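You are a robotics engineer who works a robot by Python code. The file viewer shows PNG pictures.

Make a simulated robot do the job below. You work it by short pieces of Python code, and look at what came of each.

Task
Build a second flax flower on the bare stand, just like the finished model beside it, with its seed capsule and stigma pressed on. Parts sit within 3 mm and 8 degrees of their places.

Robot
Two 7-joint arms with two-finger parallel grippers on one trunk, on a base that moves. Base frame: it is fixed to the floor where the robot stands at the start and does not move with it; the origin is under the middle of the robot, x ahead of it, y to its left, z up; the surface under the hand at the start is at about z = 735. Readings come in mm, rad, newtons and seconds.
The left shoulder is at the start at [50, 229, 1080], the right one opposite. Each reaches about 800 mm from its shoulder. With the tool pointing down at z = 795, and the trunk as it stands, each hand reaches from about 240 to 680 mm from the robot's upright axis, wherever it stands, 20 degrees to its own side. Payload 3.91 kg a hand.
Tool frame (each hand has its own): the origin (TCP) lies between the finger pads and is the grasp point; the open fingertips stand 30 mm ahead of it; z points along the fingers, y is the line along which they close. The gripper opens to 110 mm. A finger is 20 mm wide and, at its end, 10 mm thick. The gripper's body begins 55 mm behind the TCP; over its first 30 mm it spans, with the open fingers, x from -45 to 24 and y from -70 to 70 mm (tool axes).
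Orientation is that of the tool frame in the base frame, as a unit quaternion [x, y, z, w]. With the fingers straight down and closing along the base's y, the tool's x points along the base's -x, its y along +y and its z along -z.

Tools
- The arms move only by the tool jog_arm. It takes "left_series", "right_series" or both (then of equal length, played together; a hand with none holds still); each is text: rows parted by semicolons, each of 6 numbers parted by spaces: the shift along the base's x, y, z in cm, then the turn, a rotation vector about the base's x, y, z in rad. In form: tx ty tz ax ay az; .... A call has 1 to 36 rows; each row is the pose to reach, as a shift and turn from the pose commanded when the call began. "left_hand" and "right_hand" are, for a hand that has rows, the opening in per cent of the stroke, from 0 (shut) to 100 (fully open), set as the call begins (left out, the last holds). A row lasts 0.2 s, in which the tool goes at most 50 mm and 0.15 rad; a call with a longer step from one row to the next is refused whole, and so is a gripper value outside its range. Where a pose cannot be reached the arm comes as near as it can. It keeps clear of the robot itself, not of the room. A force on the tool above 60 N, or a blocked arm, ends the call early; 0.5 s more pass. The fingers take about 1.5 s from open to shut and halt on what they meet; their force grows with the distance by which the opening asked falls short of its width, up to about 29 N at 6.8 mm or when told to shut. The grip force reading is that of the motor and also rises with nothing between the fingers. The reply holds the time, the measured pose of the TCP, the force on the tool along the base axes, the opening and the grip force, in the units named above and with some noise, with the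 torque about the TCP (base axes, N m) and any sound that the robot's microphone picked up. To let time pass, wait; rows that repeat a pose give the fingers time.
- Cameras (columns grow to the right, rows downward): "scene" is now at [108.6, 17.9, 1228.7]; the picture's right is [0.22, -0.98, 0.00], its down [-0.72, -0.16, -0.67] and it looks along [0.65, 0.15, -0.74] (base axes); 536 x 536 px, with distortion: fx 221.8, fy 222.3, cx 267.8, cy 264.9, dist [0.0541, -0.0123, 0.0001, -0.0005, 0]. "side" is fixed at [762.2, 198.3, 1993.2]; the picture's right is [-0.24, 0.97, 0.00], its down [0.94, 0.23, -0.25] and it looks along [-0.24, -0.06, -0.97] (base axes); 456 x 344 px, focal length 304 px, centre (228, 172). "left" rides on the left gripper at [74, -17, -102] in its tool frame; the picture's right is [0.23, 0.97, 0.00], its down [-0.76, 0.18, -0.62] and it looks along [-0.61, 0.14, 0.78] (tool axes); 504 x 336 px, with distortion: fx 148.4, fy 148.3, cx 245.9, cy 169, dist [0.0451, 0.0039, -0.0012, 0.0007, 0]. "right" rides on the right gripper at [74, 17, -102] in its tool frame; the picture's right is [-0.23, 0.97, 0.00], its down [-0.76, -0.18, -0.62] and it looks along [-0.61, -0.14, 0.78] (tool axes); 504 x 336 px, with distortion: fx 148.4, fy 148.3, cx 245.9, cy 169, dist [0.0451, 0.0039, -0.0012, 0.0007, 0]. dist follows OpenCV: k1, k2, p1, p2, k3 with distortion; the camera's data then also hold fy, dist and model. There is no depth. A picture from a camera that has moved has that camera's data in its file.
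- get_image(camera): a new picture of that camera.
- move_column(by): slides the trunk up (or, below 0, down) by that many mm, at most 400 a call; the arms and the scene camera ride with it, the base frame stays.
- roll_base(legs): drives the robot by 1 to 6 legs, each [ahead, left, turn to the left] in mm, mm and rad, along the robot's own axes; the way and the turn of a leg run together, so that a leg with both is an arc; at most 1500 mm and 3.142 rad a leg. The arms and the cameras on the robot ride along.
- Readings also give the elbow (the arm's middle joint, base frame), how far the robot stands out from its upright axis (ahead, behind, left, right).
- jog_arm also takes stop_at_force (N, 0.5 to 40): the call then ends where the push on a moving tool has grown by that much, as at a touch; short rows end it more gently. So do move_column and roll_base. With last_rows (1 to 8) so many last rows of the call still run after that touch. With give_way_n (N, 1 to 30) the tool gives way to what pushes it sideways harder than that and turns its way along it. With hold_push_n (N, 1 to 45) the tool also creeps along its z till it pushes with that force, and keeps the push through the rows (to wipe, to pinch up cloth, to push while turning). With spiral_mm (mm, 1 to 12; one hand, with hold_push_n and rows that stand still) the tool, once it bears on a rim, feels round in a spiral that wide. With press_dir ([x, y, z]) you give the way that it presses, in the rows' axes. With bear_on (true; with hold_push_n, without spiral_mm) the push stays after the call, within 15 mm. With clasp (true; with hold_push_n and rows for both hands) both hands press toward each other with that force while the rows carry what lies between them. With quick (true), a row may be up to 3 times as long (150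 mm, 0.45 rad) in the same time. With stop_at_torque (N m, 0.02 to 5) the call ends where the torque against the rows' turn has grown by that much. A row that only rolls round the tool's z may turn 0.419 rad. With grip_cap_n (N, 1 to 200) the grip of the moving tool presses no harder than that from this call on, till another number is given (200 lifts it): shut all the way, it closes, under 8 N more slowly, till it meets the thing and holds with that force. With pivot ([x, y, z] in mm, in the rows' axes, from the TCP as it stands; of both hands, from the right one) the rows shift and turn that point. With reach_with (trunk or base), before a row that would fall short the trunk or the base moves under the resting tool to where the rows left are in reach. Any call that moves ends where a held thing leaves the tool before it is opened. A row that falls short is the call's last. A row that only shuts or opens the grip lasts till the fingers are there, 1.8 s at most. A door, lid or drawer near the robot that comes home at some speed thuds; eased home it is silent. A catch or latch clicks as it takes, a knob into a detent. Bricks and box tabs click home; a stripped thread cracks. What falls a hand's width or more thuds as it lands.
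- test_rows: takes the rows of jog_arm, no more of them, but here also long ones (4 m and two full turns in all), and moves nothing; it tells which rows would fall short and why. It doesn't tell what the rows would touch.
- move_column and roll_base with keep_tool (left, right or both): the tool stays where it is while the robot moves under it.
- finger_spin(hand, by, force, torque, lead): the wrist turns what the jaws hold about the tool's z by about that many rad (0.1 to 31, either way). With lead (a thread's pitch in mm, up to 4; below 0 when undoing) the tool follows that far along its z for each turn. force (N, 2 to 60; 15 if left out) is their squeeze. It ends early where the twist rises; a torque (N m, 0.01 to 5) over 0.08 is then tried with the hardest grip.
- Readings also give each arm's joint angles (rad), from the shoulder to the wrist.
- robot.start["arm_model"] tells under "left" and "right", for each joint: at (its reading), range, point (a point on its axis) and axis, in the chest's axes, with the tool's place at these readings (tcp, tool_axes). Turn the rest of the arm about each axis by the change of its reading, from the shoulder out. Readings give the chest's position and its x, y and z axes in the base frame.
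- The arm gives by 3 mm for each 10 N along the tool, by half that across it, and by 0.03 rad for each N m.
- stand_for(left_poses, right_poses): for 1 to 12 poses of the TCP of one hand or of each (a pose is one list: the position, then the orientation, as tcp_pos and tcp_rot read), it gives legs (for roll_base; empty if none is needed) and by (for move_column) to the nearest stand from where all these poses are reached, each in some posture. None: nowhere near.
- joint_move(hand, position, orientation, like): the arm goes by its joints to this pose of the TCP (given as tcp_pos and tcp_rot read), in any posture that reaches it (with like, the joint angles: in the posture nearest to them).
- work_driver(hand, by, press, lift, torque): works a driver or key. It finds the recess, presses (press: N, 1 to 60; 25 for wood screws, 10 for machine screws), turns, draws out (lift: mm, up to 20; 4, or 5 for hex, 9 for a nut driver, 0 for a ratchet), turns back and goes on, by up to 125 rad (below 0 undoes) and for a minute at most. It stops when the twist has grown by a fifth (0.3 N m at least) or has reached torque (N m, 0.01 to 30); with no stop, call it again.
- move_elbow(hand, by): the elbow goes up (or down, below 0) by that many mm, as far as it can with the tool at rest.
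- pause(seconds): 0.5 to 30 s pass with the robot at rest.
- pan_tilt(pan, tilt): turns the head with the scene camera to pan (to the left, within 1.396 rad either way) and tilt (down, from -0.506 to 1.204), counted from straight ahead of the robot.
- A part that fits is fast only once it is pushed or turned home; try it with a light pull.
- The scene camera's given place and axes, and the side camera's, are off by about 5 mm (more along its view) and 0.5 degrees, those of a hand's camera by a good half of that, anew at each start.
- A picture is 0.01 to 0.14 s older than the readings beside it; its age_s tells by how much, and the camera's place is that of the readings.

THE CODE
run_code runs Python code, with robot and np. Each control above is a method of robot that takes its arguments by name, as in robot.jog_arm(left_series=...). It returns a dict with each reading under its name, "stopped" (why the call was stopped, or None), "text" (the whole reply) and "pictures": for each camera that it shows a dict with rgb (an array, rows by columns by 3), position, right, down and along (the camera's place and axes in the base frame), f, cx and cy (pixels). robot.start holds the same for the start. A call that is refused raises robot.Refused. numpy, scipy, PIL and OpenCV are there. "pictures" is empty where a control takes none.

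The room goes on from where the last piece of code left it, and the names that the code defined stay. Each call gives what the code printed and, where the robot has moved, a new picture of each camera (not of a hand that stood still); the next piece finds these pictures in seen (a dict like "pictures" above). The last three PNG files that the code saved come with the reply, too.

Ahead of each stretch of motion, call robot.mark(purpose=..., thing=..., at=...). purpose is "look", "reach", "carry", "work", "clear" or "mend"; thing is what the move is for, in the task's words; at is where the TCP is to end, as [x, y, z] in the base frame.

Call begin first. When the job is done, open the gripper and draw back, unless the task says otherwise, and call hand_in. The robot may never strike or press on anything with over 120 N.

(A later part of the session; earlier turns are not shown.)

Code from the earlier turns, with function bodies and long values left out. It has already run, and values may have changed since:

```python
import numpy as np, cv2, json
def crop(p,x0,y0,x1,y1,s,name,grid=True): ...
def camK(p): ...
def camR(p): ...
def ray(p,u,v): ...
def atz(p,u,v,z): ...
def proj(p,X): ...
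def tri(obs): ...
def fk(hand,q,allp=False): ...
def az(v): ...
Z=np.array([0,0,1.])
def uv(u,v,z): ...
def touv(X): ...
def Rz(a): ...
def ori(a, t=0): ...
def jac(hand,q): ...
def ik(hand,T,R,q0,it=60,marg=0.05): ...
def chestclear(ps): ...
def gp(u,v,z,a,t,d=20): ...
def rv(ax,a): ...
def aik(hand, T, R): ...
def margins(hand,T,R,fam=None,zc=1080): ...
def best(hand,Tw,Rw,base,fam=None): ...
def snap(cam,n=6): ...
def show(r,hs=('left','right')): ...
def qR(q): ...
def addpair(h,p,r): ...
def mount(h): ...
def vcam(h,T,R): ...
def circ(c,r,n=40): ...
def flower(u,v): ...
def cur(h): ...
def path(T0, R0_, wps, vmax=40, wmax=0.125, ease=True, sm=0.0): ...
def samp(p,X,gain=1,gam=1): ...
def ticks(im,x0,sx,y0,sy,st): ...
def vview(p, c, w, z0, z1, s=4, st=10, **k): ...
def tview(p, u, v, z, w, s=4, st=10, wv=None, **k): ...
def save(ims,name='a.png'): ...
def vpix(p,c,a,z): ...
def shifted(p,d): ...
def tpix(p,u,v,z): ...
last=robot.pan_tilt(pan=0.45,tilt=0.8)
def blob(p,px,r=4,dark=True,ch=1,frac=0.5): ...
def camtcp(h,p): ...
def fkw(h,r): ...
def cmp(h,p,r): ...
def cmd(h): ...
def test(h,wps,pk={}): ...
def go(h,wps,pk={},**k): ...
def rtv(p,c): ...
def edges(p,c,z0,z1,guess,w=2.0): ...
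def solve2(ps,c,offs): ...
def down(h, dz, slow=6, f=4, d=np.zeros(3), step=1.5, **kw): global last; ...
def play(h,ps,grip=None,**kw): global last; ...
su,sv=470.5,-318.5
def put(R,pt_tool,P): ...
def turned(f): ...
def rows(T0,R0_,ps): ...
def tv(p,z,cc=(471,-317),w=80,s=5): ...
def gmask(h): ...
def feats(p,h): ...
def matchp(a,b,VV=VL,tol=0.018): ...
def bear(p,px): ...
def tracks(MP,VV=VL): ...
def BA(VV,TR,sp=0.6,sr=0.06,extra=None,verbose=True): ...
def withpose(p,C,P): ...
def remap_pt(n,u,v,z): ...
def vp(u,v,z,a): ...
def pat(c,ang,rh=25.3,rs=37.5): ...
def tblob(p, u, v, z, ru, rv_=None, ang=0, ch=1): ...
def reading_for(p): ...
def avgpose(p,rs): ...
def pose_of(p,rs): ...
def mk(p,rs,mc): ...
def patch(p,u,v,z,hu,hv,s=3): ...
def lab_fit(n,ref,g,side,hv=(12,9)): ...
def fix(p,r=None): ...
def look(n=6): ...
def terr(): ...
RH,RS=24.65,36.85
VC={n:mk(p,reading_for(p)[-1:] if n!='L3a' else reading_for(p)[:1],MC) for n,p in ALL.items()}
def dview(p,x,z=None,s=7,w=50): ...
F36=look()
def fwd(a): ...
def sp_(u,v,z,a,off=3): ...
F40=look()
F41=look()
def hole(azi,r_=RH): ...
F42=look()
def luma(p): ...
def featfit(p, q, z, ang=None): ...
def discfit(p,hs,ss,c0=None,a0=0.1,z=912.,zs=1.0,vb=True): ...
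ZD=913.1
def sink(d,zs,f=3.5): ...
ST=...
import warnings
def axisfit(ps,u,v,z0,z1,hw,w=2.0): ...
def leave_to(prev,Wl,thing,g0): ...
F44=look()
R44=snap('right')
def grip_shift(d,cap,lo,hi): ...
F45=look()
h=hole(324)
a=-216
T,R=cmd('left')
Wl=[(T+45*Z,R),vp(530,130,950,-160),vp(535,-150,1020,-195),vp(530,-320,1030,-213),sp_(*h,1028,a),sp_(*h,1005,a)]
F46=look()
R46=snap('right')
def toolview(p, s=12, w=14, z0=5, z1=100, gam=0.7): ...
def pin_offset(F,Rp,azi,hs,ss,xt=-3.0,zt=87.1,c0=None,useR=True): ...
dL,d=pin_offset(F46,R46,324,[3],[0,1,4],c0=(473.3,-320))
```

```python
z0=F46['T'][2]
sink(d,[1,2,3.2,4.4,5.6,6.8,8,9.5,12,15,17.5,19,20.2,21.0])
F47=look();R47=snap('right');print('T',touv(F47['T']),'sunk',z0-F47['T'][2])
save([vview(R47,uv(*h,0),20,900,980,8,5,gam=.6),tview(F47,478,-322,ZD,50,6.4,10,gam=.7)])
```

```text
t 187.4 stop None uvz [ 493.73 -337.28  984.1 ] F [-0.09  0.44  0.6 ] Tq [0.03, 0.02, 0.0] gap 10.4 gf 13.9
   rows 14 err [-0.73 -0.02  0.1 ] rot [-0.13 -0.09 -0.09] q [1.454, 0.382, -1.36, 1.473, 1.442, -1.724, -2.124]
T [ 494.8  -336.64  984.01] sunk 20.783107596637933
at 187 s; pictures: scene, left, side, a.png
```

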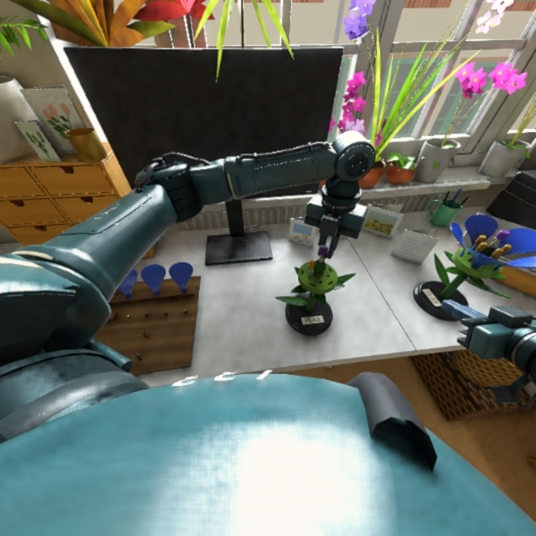

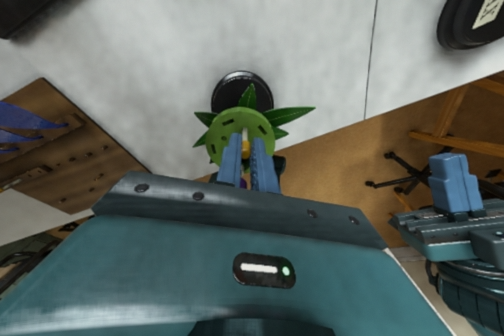

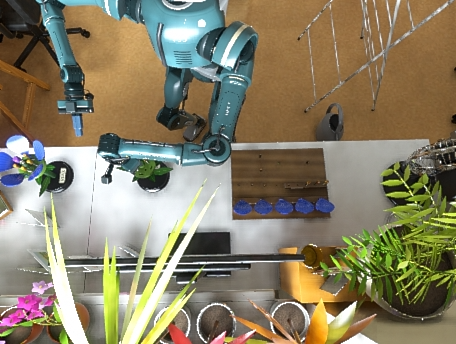

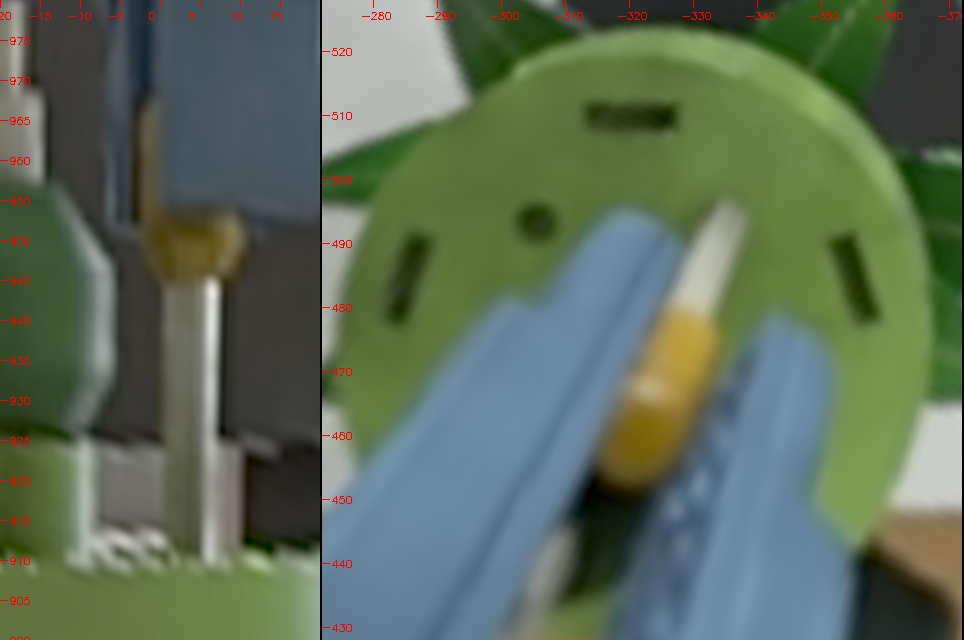

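```python
T,R=cmd('left');a=-140;q=np.array([525.5+.9,319.4-.2])
Wl=[(np.r_[T[:2],1055.],R),vp(520,-240,1058,-208),vp(530,130,960,-160),sp_(*q,890,a),sp_(*q,830,a)]
leave_to("second stamen",Wl,"third stamen",24)
F48=look();R48=snap('right');print('T',touv(F48['T']),'want',touv(Wl[-1][0]))
def anther_off(F):
    P=F['T']+F['R']@np.array([-3,0,0]);e=edges(F,P,P[2]-34,P[2]-24,[-6,5.5],3.0);print('anther edges',e);return e.mean()
anther_off(F44);anther_off(F45);anther_off(F41);anther_off(F48)
save([toolview(F41),toolview(F45),toolview(F48),vview(R48,uv(su,sv,0),40,900,1010,6.2,5,gam=.6)])
```

```text
t 188.0 stop None uvz [ 493.83 -337.3   984.  ] F [ 0.49  0.28 -0.5 ] Tq [0.06, -0.01, 0.02] gap 23.5 gf 0.0
    ["left joints allow a turn about the tool's z of: [0.873, -5.236]"]
t 192.8 stop None uvz [528.54 320.42 829.9 ] F [-0.01 -0.41 -0.2 ] Tq [0.01, 0.0, 0.05] gap 23.5 gf 0.0
   rows 22 err [-0.16 -0.71 -0.1 ] rot [-0.    0.26 -0.23] q [1.276, 1.963, -1.873, 1.59, 1.691, -1.002, -2.295] chest z 1157.0
    ["left joints allow a turn about the tool's z of: [0.698, -5.236]"]
T [528.36 321.36 829.43] want [528.7  321.13 830.  ]
anther edges [-7.38  4.18]
anther edges [-6.86  3.46]
anther edges [-6.4   3.45]
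anther edges [-5.66  6.55]
at 193 s; pictures: scene, left, side, a.png
```

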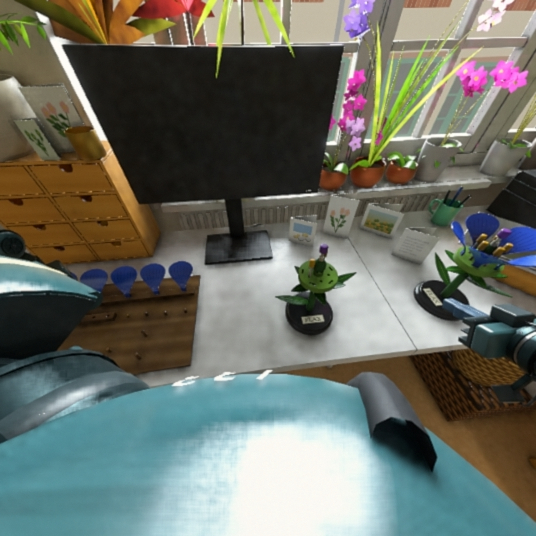

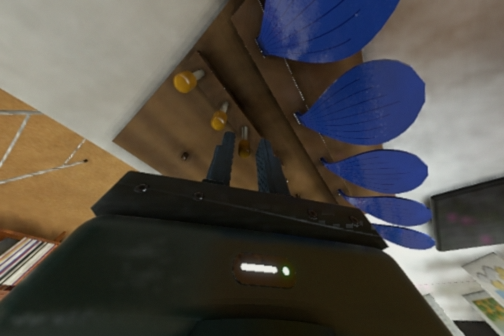

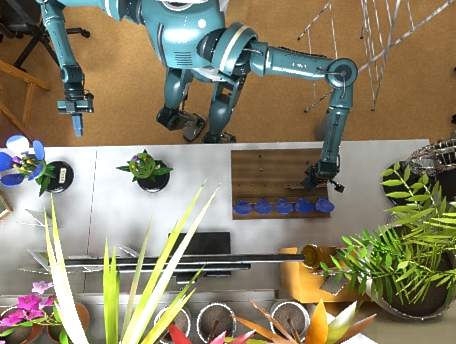

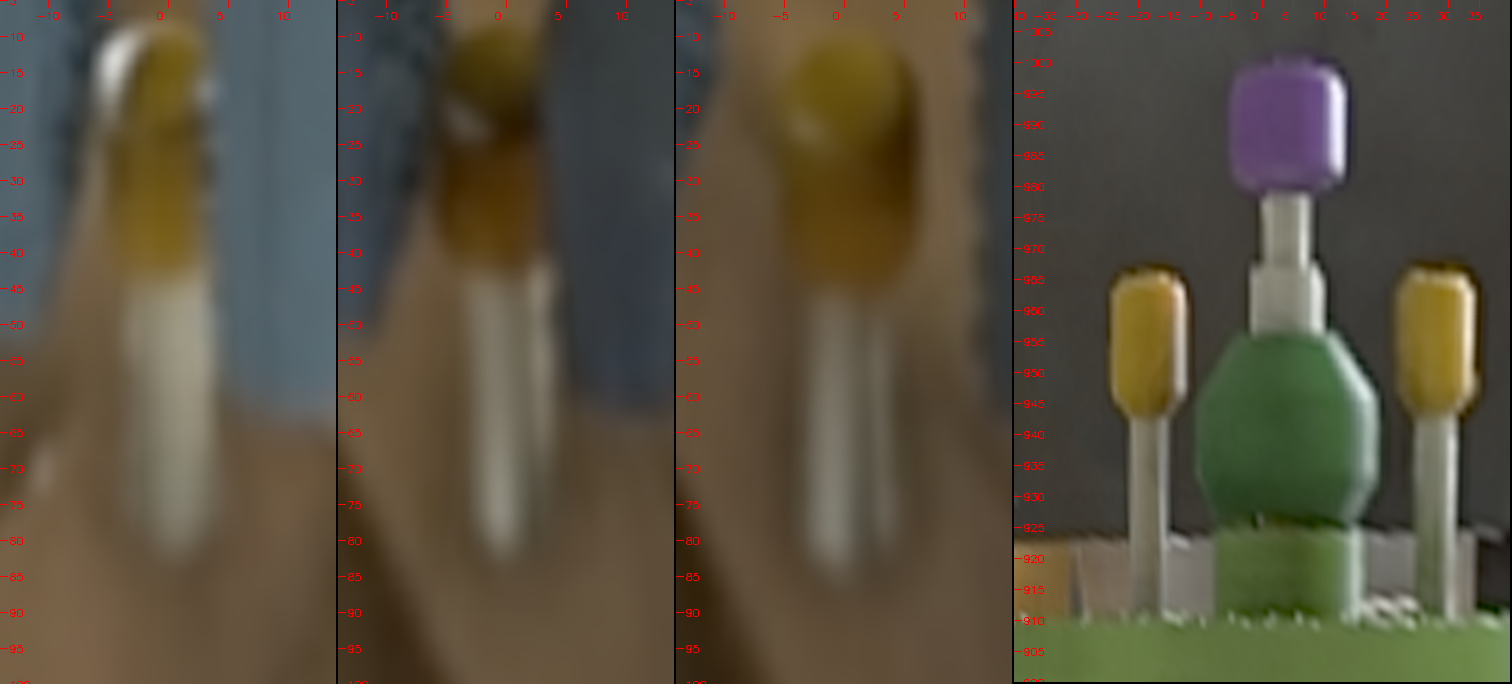

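```python
grip_shift(-1.1*fwd(-140)+.3*fwd(130),15,8,13)
F49=look();print('T',touv(F49['T']))
a=-144;h=hole(36)+[1.0,-1.7]
robot.mark(purpose="carry",thing="third stamen",at=list(sp_(*h,984,a)[0]))
T,R=cmd('left')
Wl=[(T+45*Z,R),vp(528,160,950,-141),vp(520,-100,1020,-143),vp(510,-265,1032,-144),sp_(*h,1030,a),sp_(*h,1005,a)]
go('left',Wl,pk=dict(sm=14))
F50=look();R50=snap('right');print('T',touv(F50['T']))
save([toolview(F46),toolview(F50),vview(R50,uv(*h,0),25,900,1000,6.8,5,gam=.6),tview(F50,478,-312,ZD,50,6.8,10,gam=.7)])
```

```text
t 193.9 stop None uvz [529.42 322.15 829.2 ] F [ 0.37  0.62 -0.4 ] Tq [-0.01, 0.03, 0.02] gap 10.6 gf 14.6
    ["left joints allow a turn about the tool's z of: [0.698, -5.236]"]
T [528.75 322.39 829.61]
t 198.3 stop None uvz [ 493.91 -303.37 1004.7 ] F [-0.45 -0.5   0.5 ] Tq [0.02, 0.02, 0.06] gap 10.6 gf 14.1
   rows 20 err [-1.91  0.08 -0.3 ] rot [ 0.    0.26 -0.07] q [1.485, 0.487, -1.356, 1.592, 1.503, -1.747, -0.845] chest z 1164.2
    ["left joints allow a turn about the tool's z of: [2.094, -3.84]"]
T [ 493.41 -304.13 1005.07]
at 198 s; pictures: scene, left, side, a.png
```

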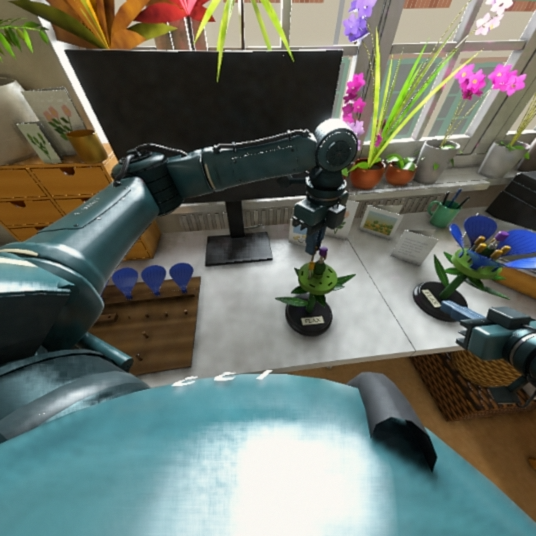

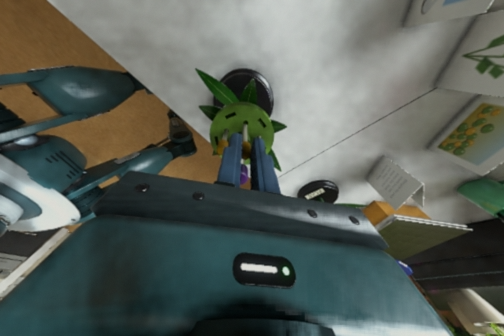

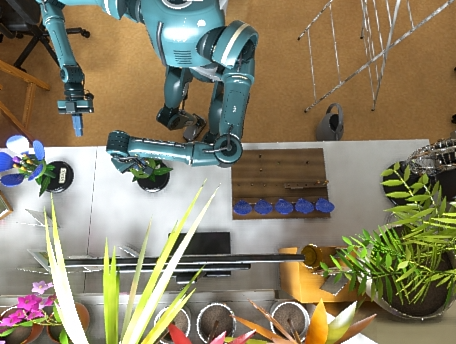

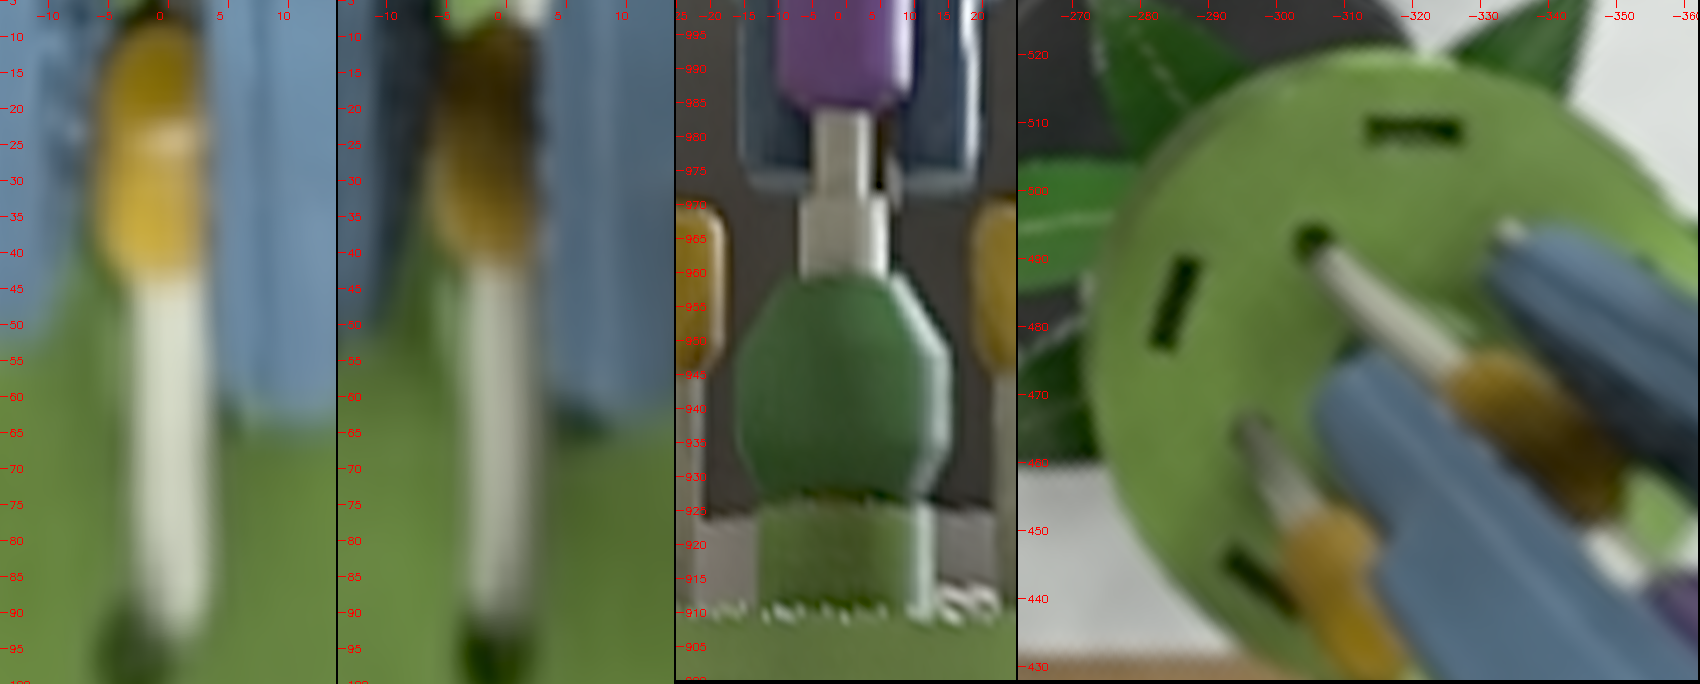

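```python
dL,_=pin_offset(F50,None,36,[],[0,1],xt=-3.4,c0=(472,-320.3),useR=False)
d=dL.copy();d[2]=0;assert np.linalg.norm(d)<3
z0=F50['T'][2]
sink(d,[1.5,3,4.2,5.4,6.6,7.8,9.5,12,15,17.5,19,20.2,21.2])
F51=look();R51=snap('right');print('T',touv(F51['T']),'sunk',z0-F51['T'][2])
save([vview(R51,uv(su,sv,0),35,900,1000,6.4,5,gam=.6),tview(F51,478,-312,ZD,50,6.4,10,gam=.7)])
```

```text
disc [ 472.04 -320.02   -0.19  913.27] res px [0.03 0.03] [('s', 0, 5.1, 3.18), ('s', 1, 2.4, 3.15)]
left-only d [1.46 0.81 0.  ] lateral -0.5249308892740858 along -1.5844299732658975 edges [-2.87  1.94] gap 4.721072170265529
t 201.1 stop None uvz [ 496.71 -302.98  984.9 ] F [-0.02  0.32 -0.5 ] Tq [0.01, 0.0, -0.01] gap 10.6 gf 15.0
   rows 13 err [-0.57 -0.34  1.1 ] rot [ 0.    0.26 -0.07] q [1.449, 0.494, -1.374, 1.592, 1.47, -1.712, -0.855]
T [ 496.17 -303.18  983.93] sunk 21.14118451805416
at 201 s; pictures: scene, left, side, a.png
```

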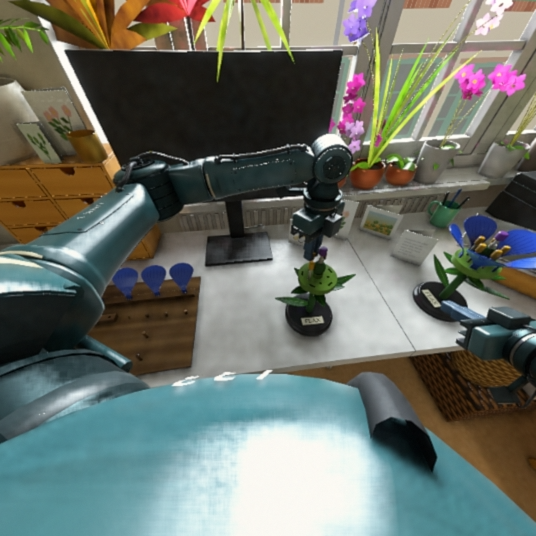

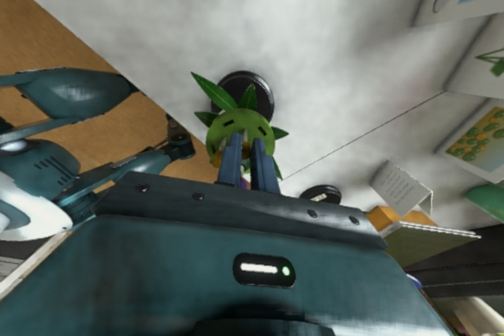

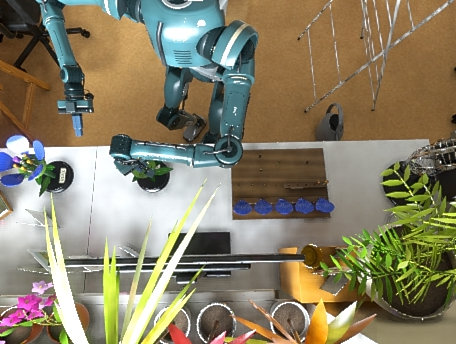

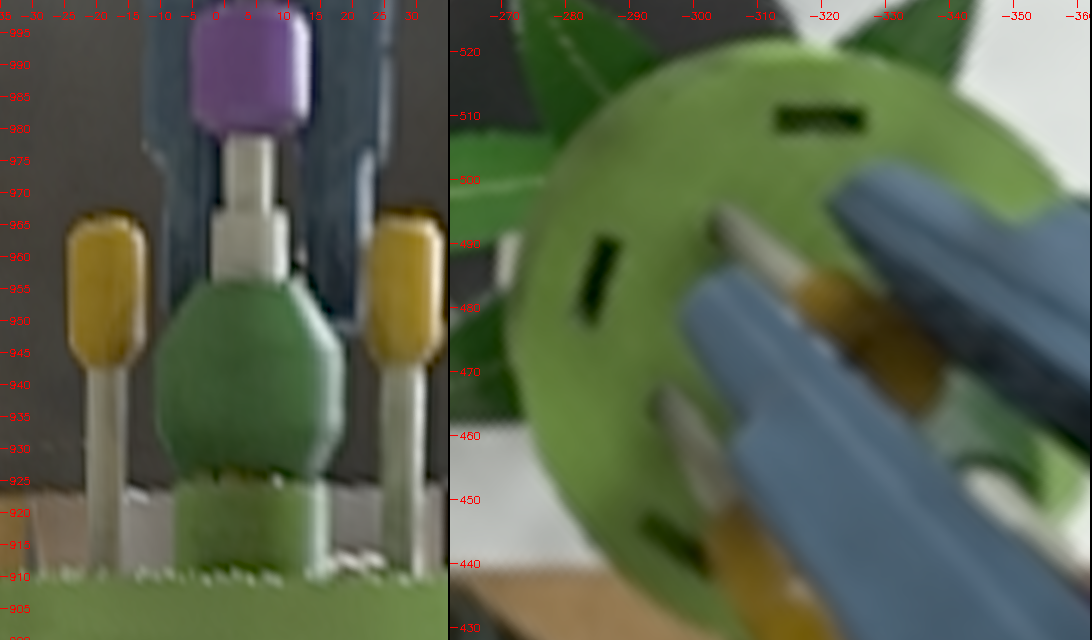

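```python
T,R=cmd('left');a=-70;q=np.array([525.7,355.2])
Wl=[(np.r_[T[:2],1055.],R),vp(505,-230,1058,-138),vp(525,170,960,-90),sp_(*q,890,a),sp_(*q,830,a)]
leave_to("third stamen",Wl,"fourth stamen",23)
F52=look();R52=snap('right');print('T',touv(F52['T']),'want',touv(Wl[-1][0]))
anther_off(F52)
save([toolview(F41),toolview(F52),tview(snap('scene'),474,-322,968,45,6.8,10,gam=.7)])
```

```text
t 201.7 stop None uvz [ 496.81 -302.59  984.8 ] F [-0.25 -0.55  0.  ] Tq [-0.03, -0.01, 0.01] gap 22.4 gf 0.1
    ["left joints allow a turn about the tool's z of: [2.094, -3.84]"]
t 206.5 stop None uvz [525.31 357.42 830.1 ] F [ 0.06 -0.53 -0.5 ] Tq [0.02, -0.01, -0.04] gap 22.4 gf 0.0
   rows 22 err [ 0.63 -0.6   0.1 ] rot [ 0.05 -0.15 -0.13] q [1.379, 1.993, -1.941, 1.487, 1.71, -1.035, -1.206] chest z 1155.8
    ["left joints allow a turn about the tool's z of: [1.745, -4.189]"]
T [525.54 357.96 829.44] want [524.67 358.02 830.  ]
anther edges [-6.58  5.53]
at 207 s; pictures: scene, left, side, a.png
```

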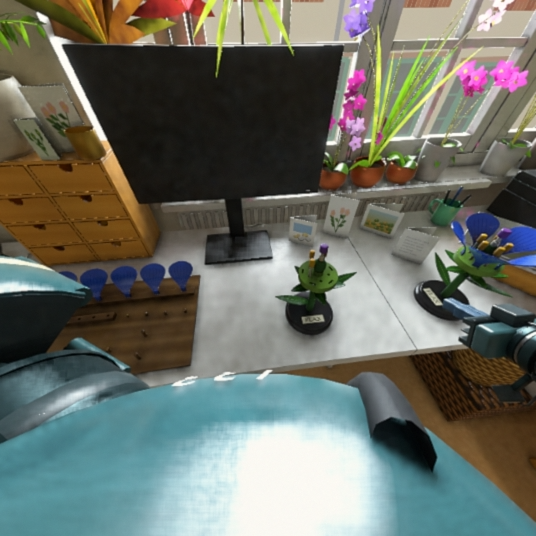

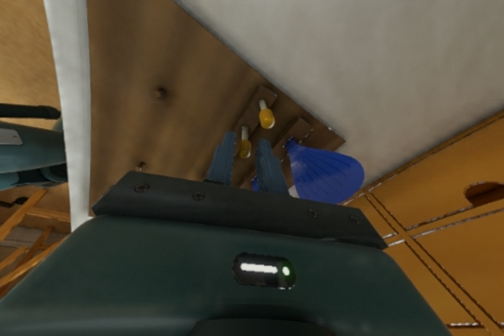

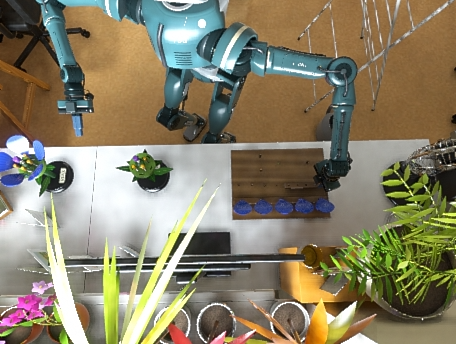

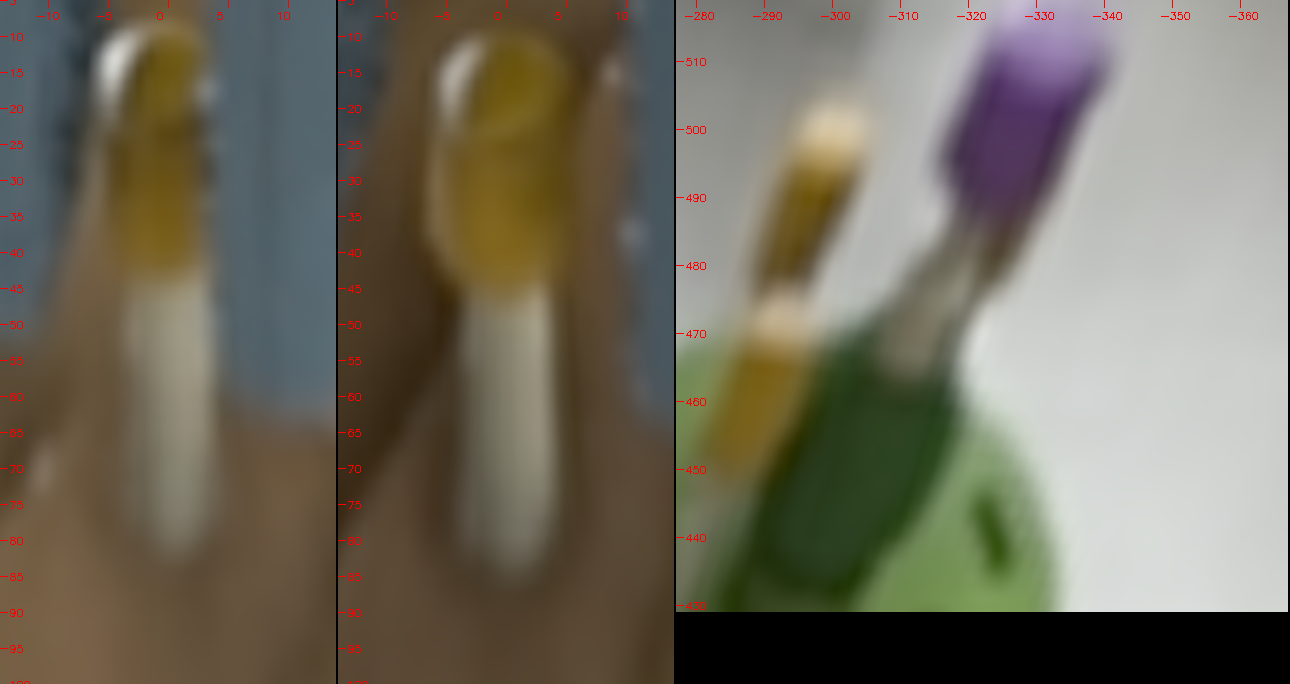

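```python
grip_shift(-1.3*fwd(-70),15,8,13)
F53=look();print('T',touv(F53['T']))
a=0;h=hole(180)+[0,0]
robot.mark(purpose="carry",thing="fourth stamen",at=list(sp_(*h,984,a)[0]))
T,R=cmd('left')
Wl=[(T+45*Z,R),vp(510,180,950,-55),vp(480,-60,1015,-25),vp(425,-250,1032,-3),vp(425,-310,1032,0),sp_(*h,1028,a),sp_(*h,1005,a)]
go('left',Wl,pk=dict(sm=14))
F54=look();R54=snap('right');print('T',touv(F54['T']))
save([toolview(F42),toolview(F54),vview(R54,uv(*h,0),20,900,1000,6.8,5,gam=.6),tview(F54,466,-318,ZD,50,6.8,10,gam=.7)])
dL,d=pin_offset(F54,R54,180,[],[2,3])
```

```text
t 207.6 stop None uvz [523.77 359.8  829.9 ] F [-0.48  0.54 -0.2 ] Tq [-0.01, 0.02, -0.02] gap 10.5 gf 14.0
    ["left joints allow a turn about the tool's z of: [1.745, -4.189]"]
T [524.26 359.37 829.89]
t 212.4 stop None uvz [ 445.71 -317.89 1005.4 ] F [-0.35  0.61  0.2 ] Tq [-0.01, 0.0, 0.01] gap 10.5 gf 14.3
   rows 22 err [0.91 0.11 0.4 ] rot [-0.23 -0.03 -0.18] q [1.546, 0.433, -1.421, 1.686, 1.564, -1.709, 1.827] chest z 1157.7
    ["left joints allow a turn about the tool's z of: [4.712, -1.047]"]
T [ 445.16 -318.07 1005.47]
disc [ 471.92 -319.47   -0.13  913.18] res px [0.02 0.02] [('s', 2, 3.5, 3.12), ('s', 3, 3.1, 3.07)]
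left-only d [-0.91 -1.1   0.  ] lateral 0.8979010486455198 along -1.1061865919960159 edges [-3.11  2.92] gap 5.195660130967099
right: edges [-0.6   6.38] move -0.09927861955943795 left-only says 0.19082809535056894
d [-1.2  -1.12  0.  ]
at 212 s; pictures: scene, left, side, a.png
```

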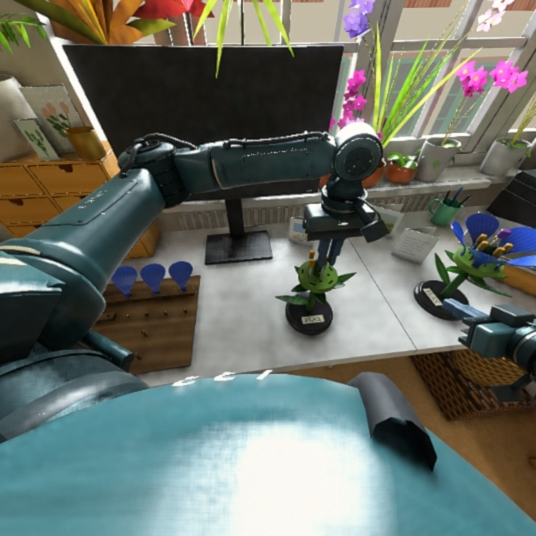

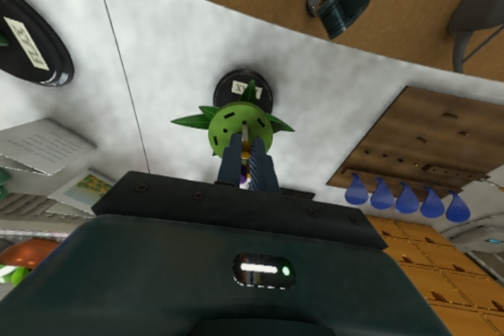

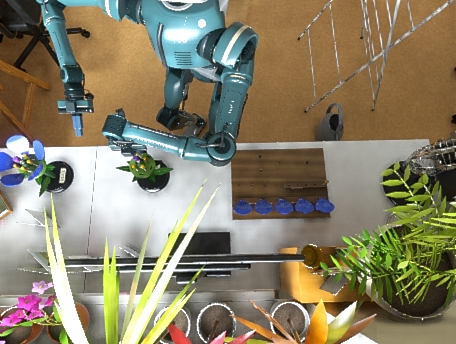

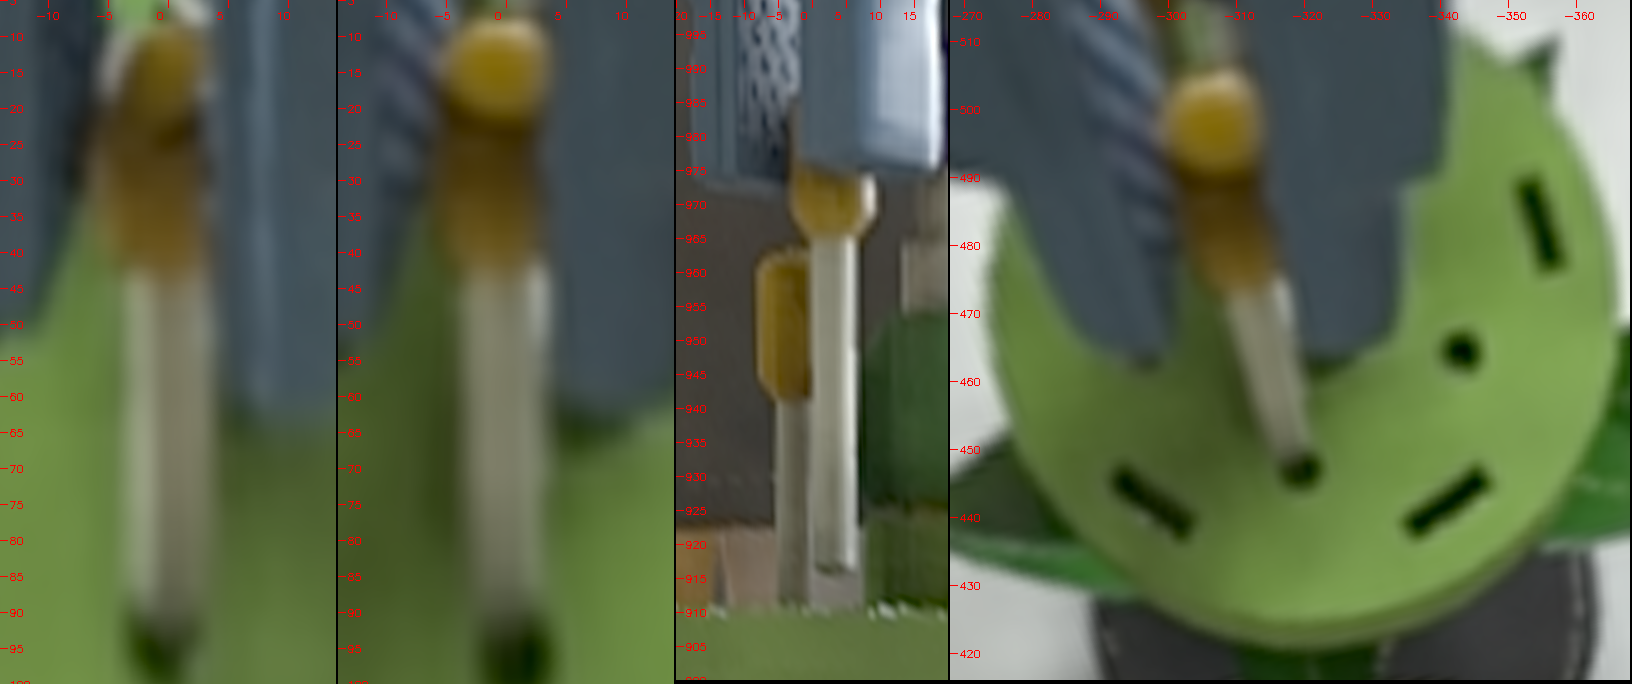

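```python
d=uv(-1.35,-1.1,0);z0=F54['T'][2]
sink(d,[1.5,3,4.2,5.4,6.6,7.8,9.5,12,15,17.5,19,20.2,21.3])
F55=look();R55=snap('right');print('T',touv(F55['T']),'sunk',z0-F55['T'][2])
save([vview(R55,uv(su,sv,0),35,900,1000,6.4,5,gam=.6),tview(F55,466,-318,ZD,50,6.4,10,gam=.7)])
```

```text
t 215.2 stop None uvz [ 444.45 -319.11  984.6 ] F [-0.15 -0.17 -0.1 ] Tq [0.0, -0.04, 0.0] gap 10.5 gf 14.5
   rows 13 err [ 1.   -0.01  0.9 ] rot [-0.23 -0.03 -0.18] q [1.51, 0.431, -1.44, 1.689, 1.527, -1.677, 1.829]
T [ 443.96 -319.73  984.87] sunk 20.59985909353759
at 215 s; pictures: scene, left, side, a.png
```

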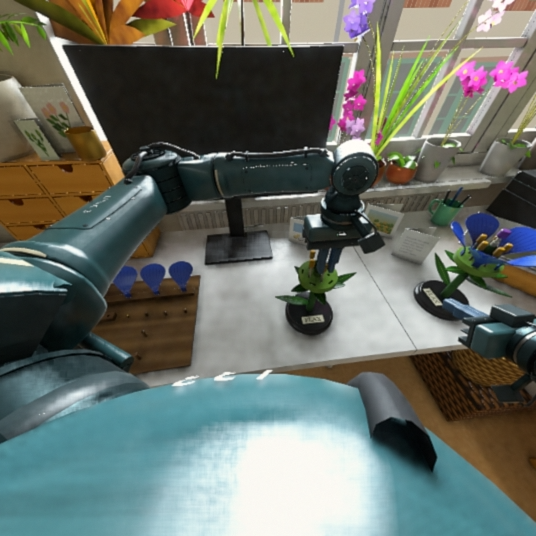

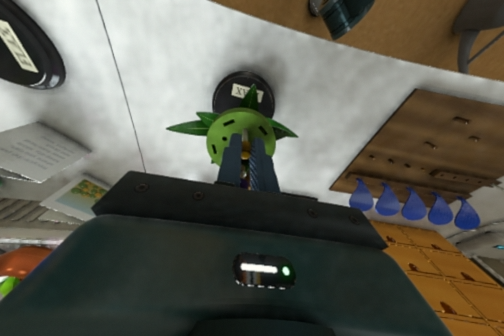

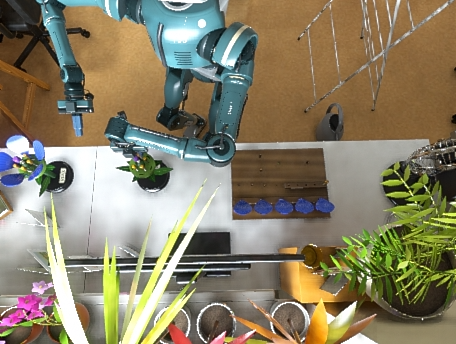

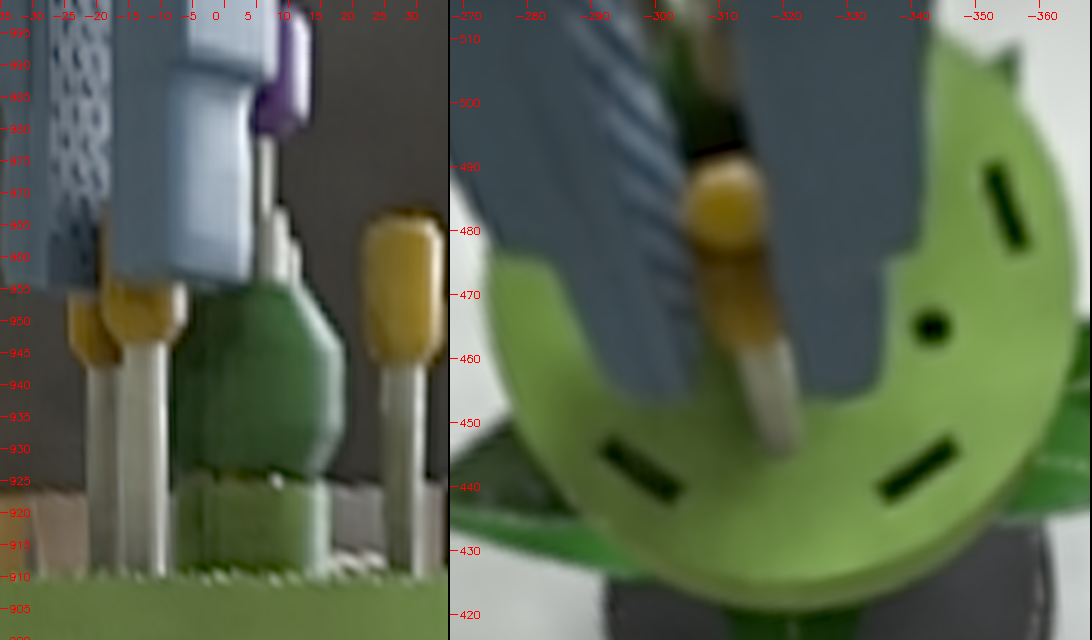

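```python
T,R=cmd('left');a=-15;q=np.array([525.5,390.8])
Wl=[(np.r_[T[:2],1055.],R),vp(455,-230,1058,0),vp(500,-40,1010,-5),vp(520,220,950,-12),sp_(*q,890,a,3.5),sp_(*q,830,a,3.5)]
leave_to("fourth stamen",Wl,"fifth stamen",23)
F56=look();R56=snap('right');print('T',touv(F56['T']),'want',touv(Wl[-1][0]))
anther_off(F56)
save([toolview(F41),toolview(F56),vview(R56,uv(su,sv,0),40,900,1010,6.2,5,gam=.6)])
```

```text
t 215.8 stop None uvz [ 444.45 -319.11  984.5 ] F [ 0.39 -0.1  -0.4 ] Tq [0.0, 0.0, -0.02] gap 22.7 gf 0.0
    ["left joints allow a turn about the tool's z of: [4.712, -1.222]"]
t 221.0 stop None uvz [521.91 391.87 830.5 ] F [0.9  0.28 0.3 ] Tq [0.03, -0.01, 0.0] gap 22.7 gf 0.2
   rows 24 err [-0.21  0.17  0.5 ] rot [-0.11  0.    0.11] q [1.562, 2.018, -2.037, 1.363, 1.682, -1.108, -0.365] chest z 1160.3
    ["left joints allow a turn about the tool's z of: [2.618, -3.316]"]
T [521.64 391.97 830.77] want [522.12 391.71 830.  ]
anther edges [-6.37  5.64]
at 221 s; pictures: scene, left, side, a.png
```

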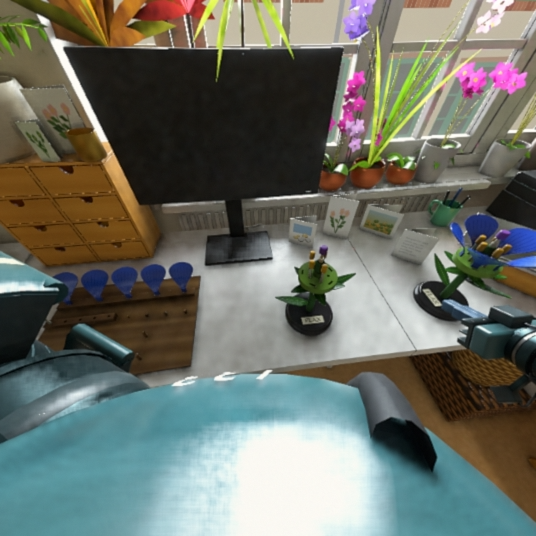

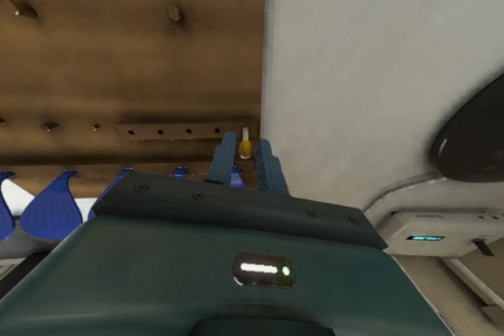

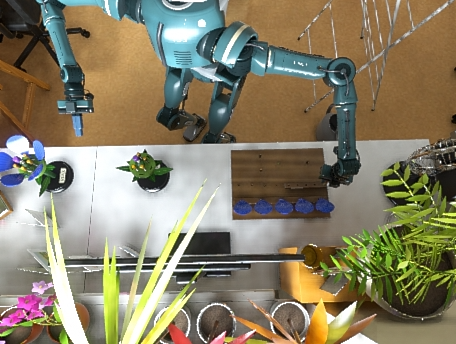

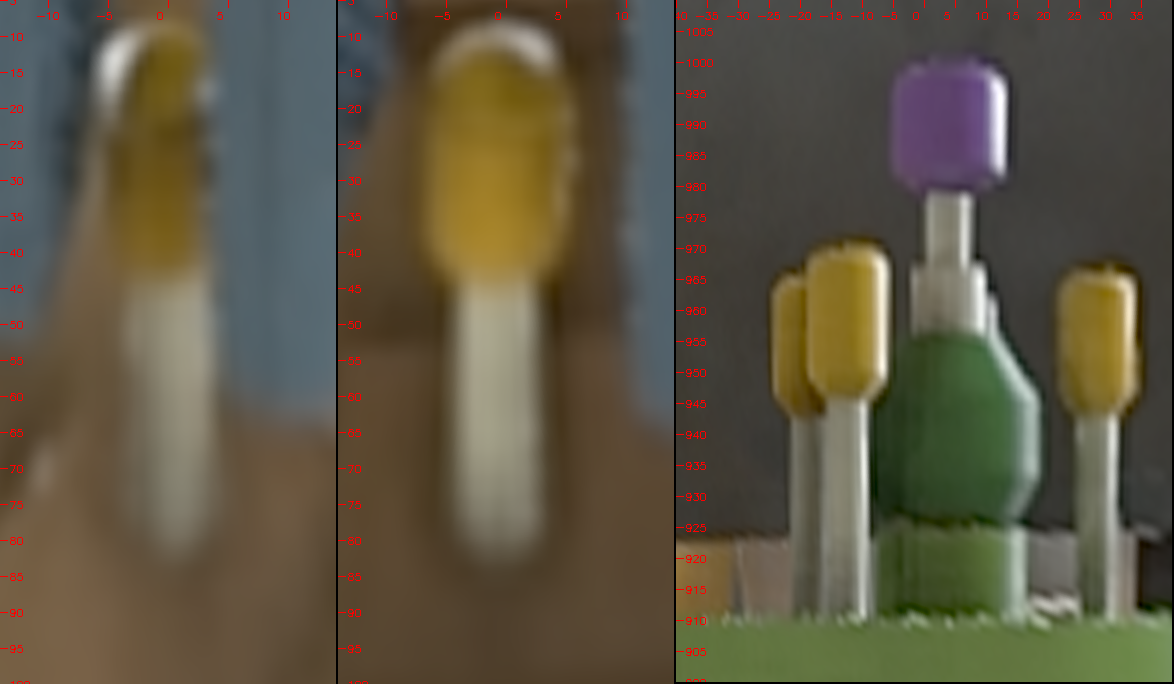

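```python
grip_shift(-0.8*fwd(-15),15,8,13)
F57=look();print('T',touv(F57['T']))
a=62;h=hole(252)+[-.3,-1.5]
robot.mark(purpose="carry",thing="fifth stamen",at=list(sp_(*h,984,a,3.8)[0]))
T,R=cmd('left')
Wl=[(T+45*Z,R),vp(510,200,950,0),vp(480,-60,1015,25),vp(420,-260,1032,50),vp(420,-345,1032,58),vp(452,-358,1032,62),sp_(*h,1028,a,3.8),sp_(*h,1006,a,3.8)]
go('left',Wl,pk=dict(sm=12))
F58=look();R58=snap('right');print('T',touv(F58['T']))
save([toolview(F42),toolview(F58),vview(R58,uv(*h,0),20,900,1000,6.8,5,gam=.6),tview(F58,468,-325,ZD,50,6.8,10,gam=.7)])
dL,d=pin_offset(F58,R58,252,[],[3,4],xt=-3.8,zt=88,c0=(472.2,-319.5))
```

```text
t 222.8 stop None uvz [521.54 391.66 830.5 ] F [-0.24 -0.14  0.  ] Tq [0.0, 0.0, 0.0] gap 10.6 gf 13.9
    ["left joints allow a turn about the tool's z of: [2.618, -3.316]"]
T [520.98 391.46 830.6 ]
t 228.1 stop None uvz [ 462.39 -346.07 1006.6 ] F [ 1.04 -0.38  0.1 ] Tq [0.01, -0.01, -0.02] gap 10.6 gf 14.5
   rows 24 err [-0.36  0.23  0.6 ] rot [-0.32  0.04 -0.24] q [1.593, 0.356, -1.466, 1.524, 1.588, -1.679, 2.826] chest z 1153.3
    ["left joints allow a turn about the tool's z of: [5.76, -0.175]"]
T [ 462.53 -346.37 1006.38]
disc [ 471.87 -320.77   -0.15  912.84] res px [0.04 0.04] [('s', 3, 3.5, 3.12), ('s', 4, 3.0, 3.24)]
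left-only d [-0.27 -0.66  0.  ] lateral -0.0789629925717564 along -0.707778695363246 edges [-1.97  2.6 ] gap 5.5243646050709
right: edges [-0.94  5.29] move 0.61341715779256 left-only says 0.3523193331577199
d [-0.32 -0.92  0.  ]
at 228 s; pictures: scene, left, side, a.png
```

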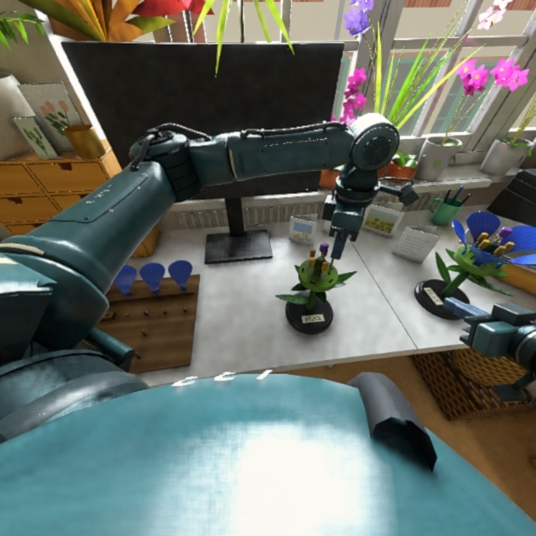

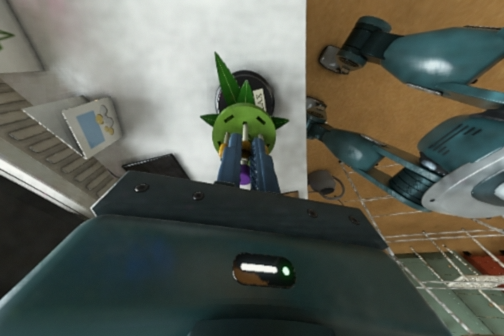

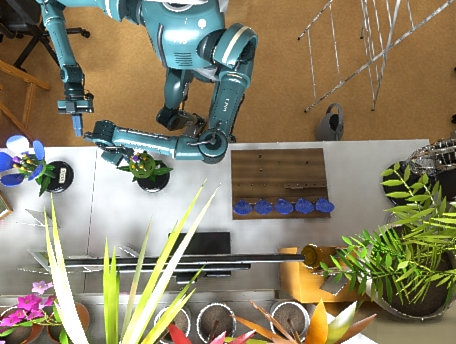

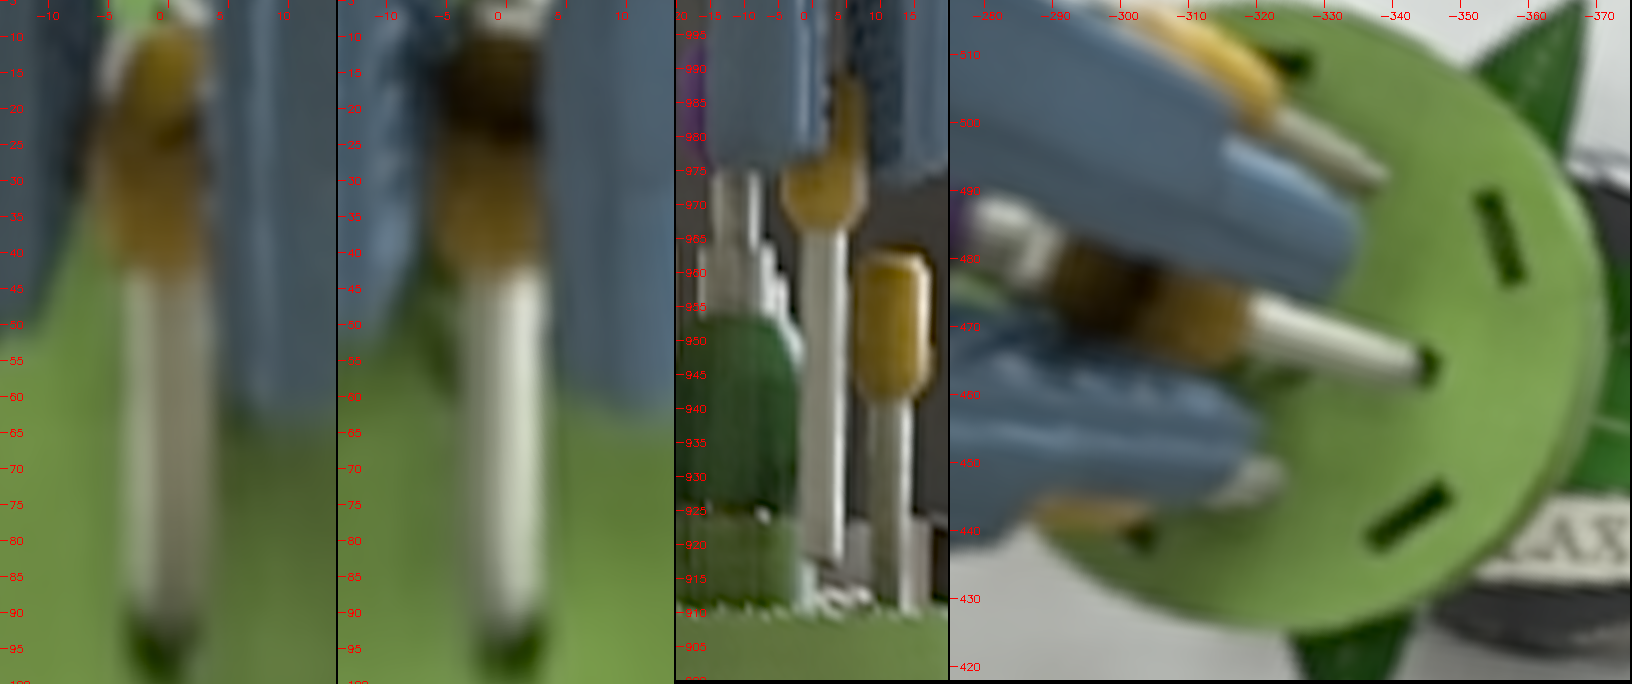

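```python
d=uv(-.35,-.8,0);z0=F58['T'][2]
sink(d,[1.5,3,4.2,5.4,6.6,7.8,9.5,12,15,17.5,19,20.2,21.5])
F59=look();R59=snap('right');print('T',touv(F59['T']),'sunk',z0-F59['T'][2])
def pview(p,P0,e1,e2,r1,r2,s=6,st=5,**k):
    a_,b_=np.meshgrid(np.arange(r1[0],r1[1],1/s),np.arange(r2[1],r2[0],-1/s))
    return ticks(samp(p,np.array(P0)+a_[...,None]*e1+b_[...,None]*e2,**k),r1[0],s,r2[1],-s,st)
save([vview(R59,uv(su,sv,0),35,900,1000,6.4,5,gam=.6)])
crop(F44,260,0,450,250,4,'b.png');crop(F41,270,40,504,220,5,'c.png')
```

```text
t 231.0 stop None uvz [ 462.3  -347.18  984.4 ] F [ 0.33 -0.3  -0.7 ] Tq [-0.01, 0.01, -0.05] gap 10.6 gf 14.2
   rows 13 err [-0.1  -0.08 -0.1 ] rot [-0.32  0.04 -0.24] q [1.567, 0.358, -1.503, 1.525, 1.566, -1.634, 2.826]
T [ 463.33 -346.28  984.28] sunk 22.09655347869557
at 231 s; pictures: scene, left, side, a.png, b.png, c.png
```

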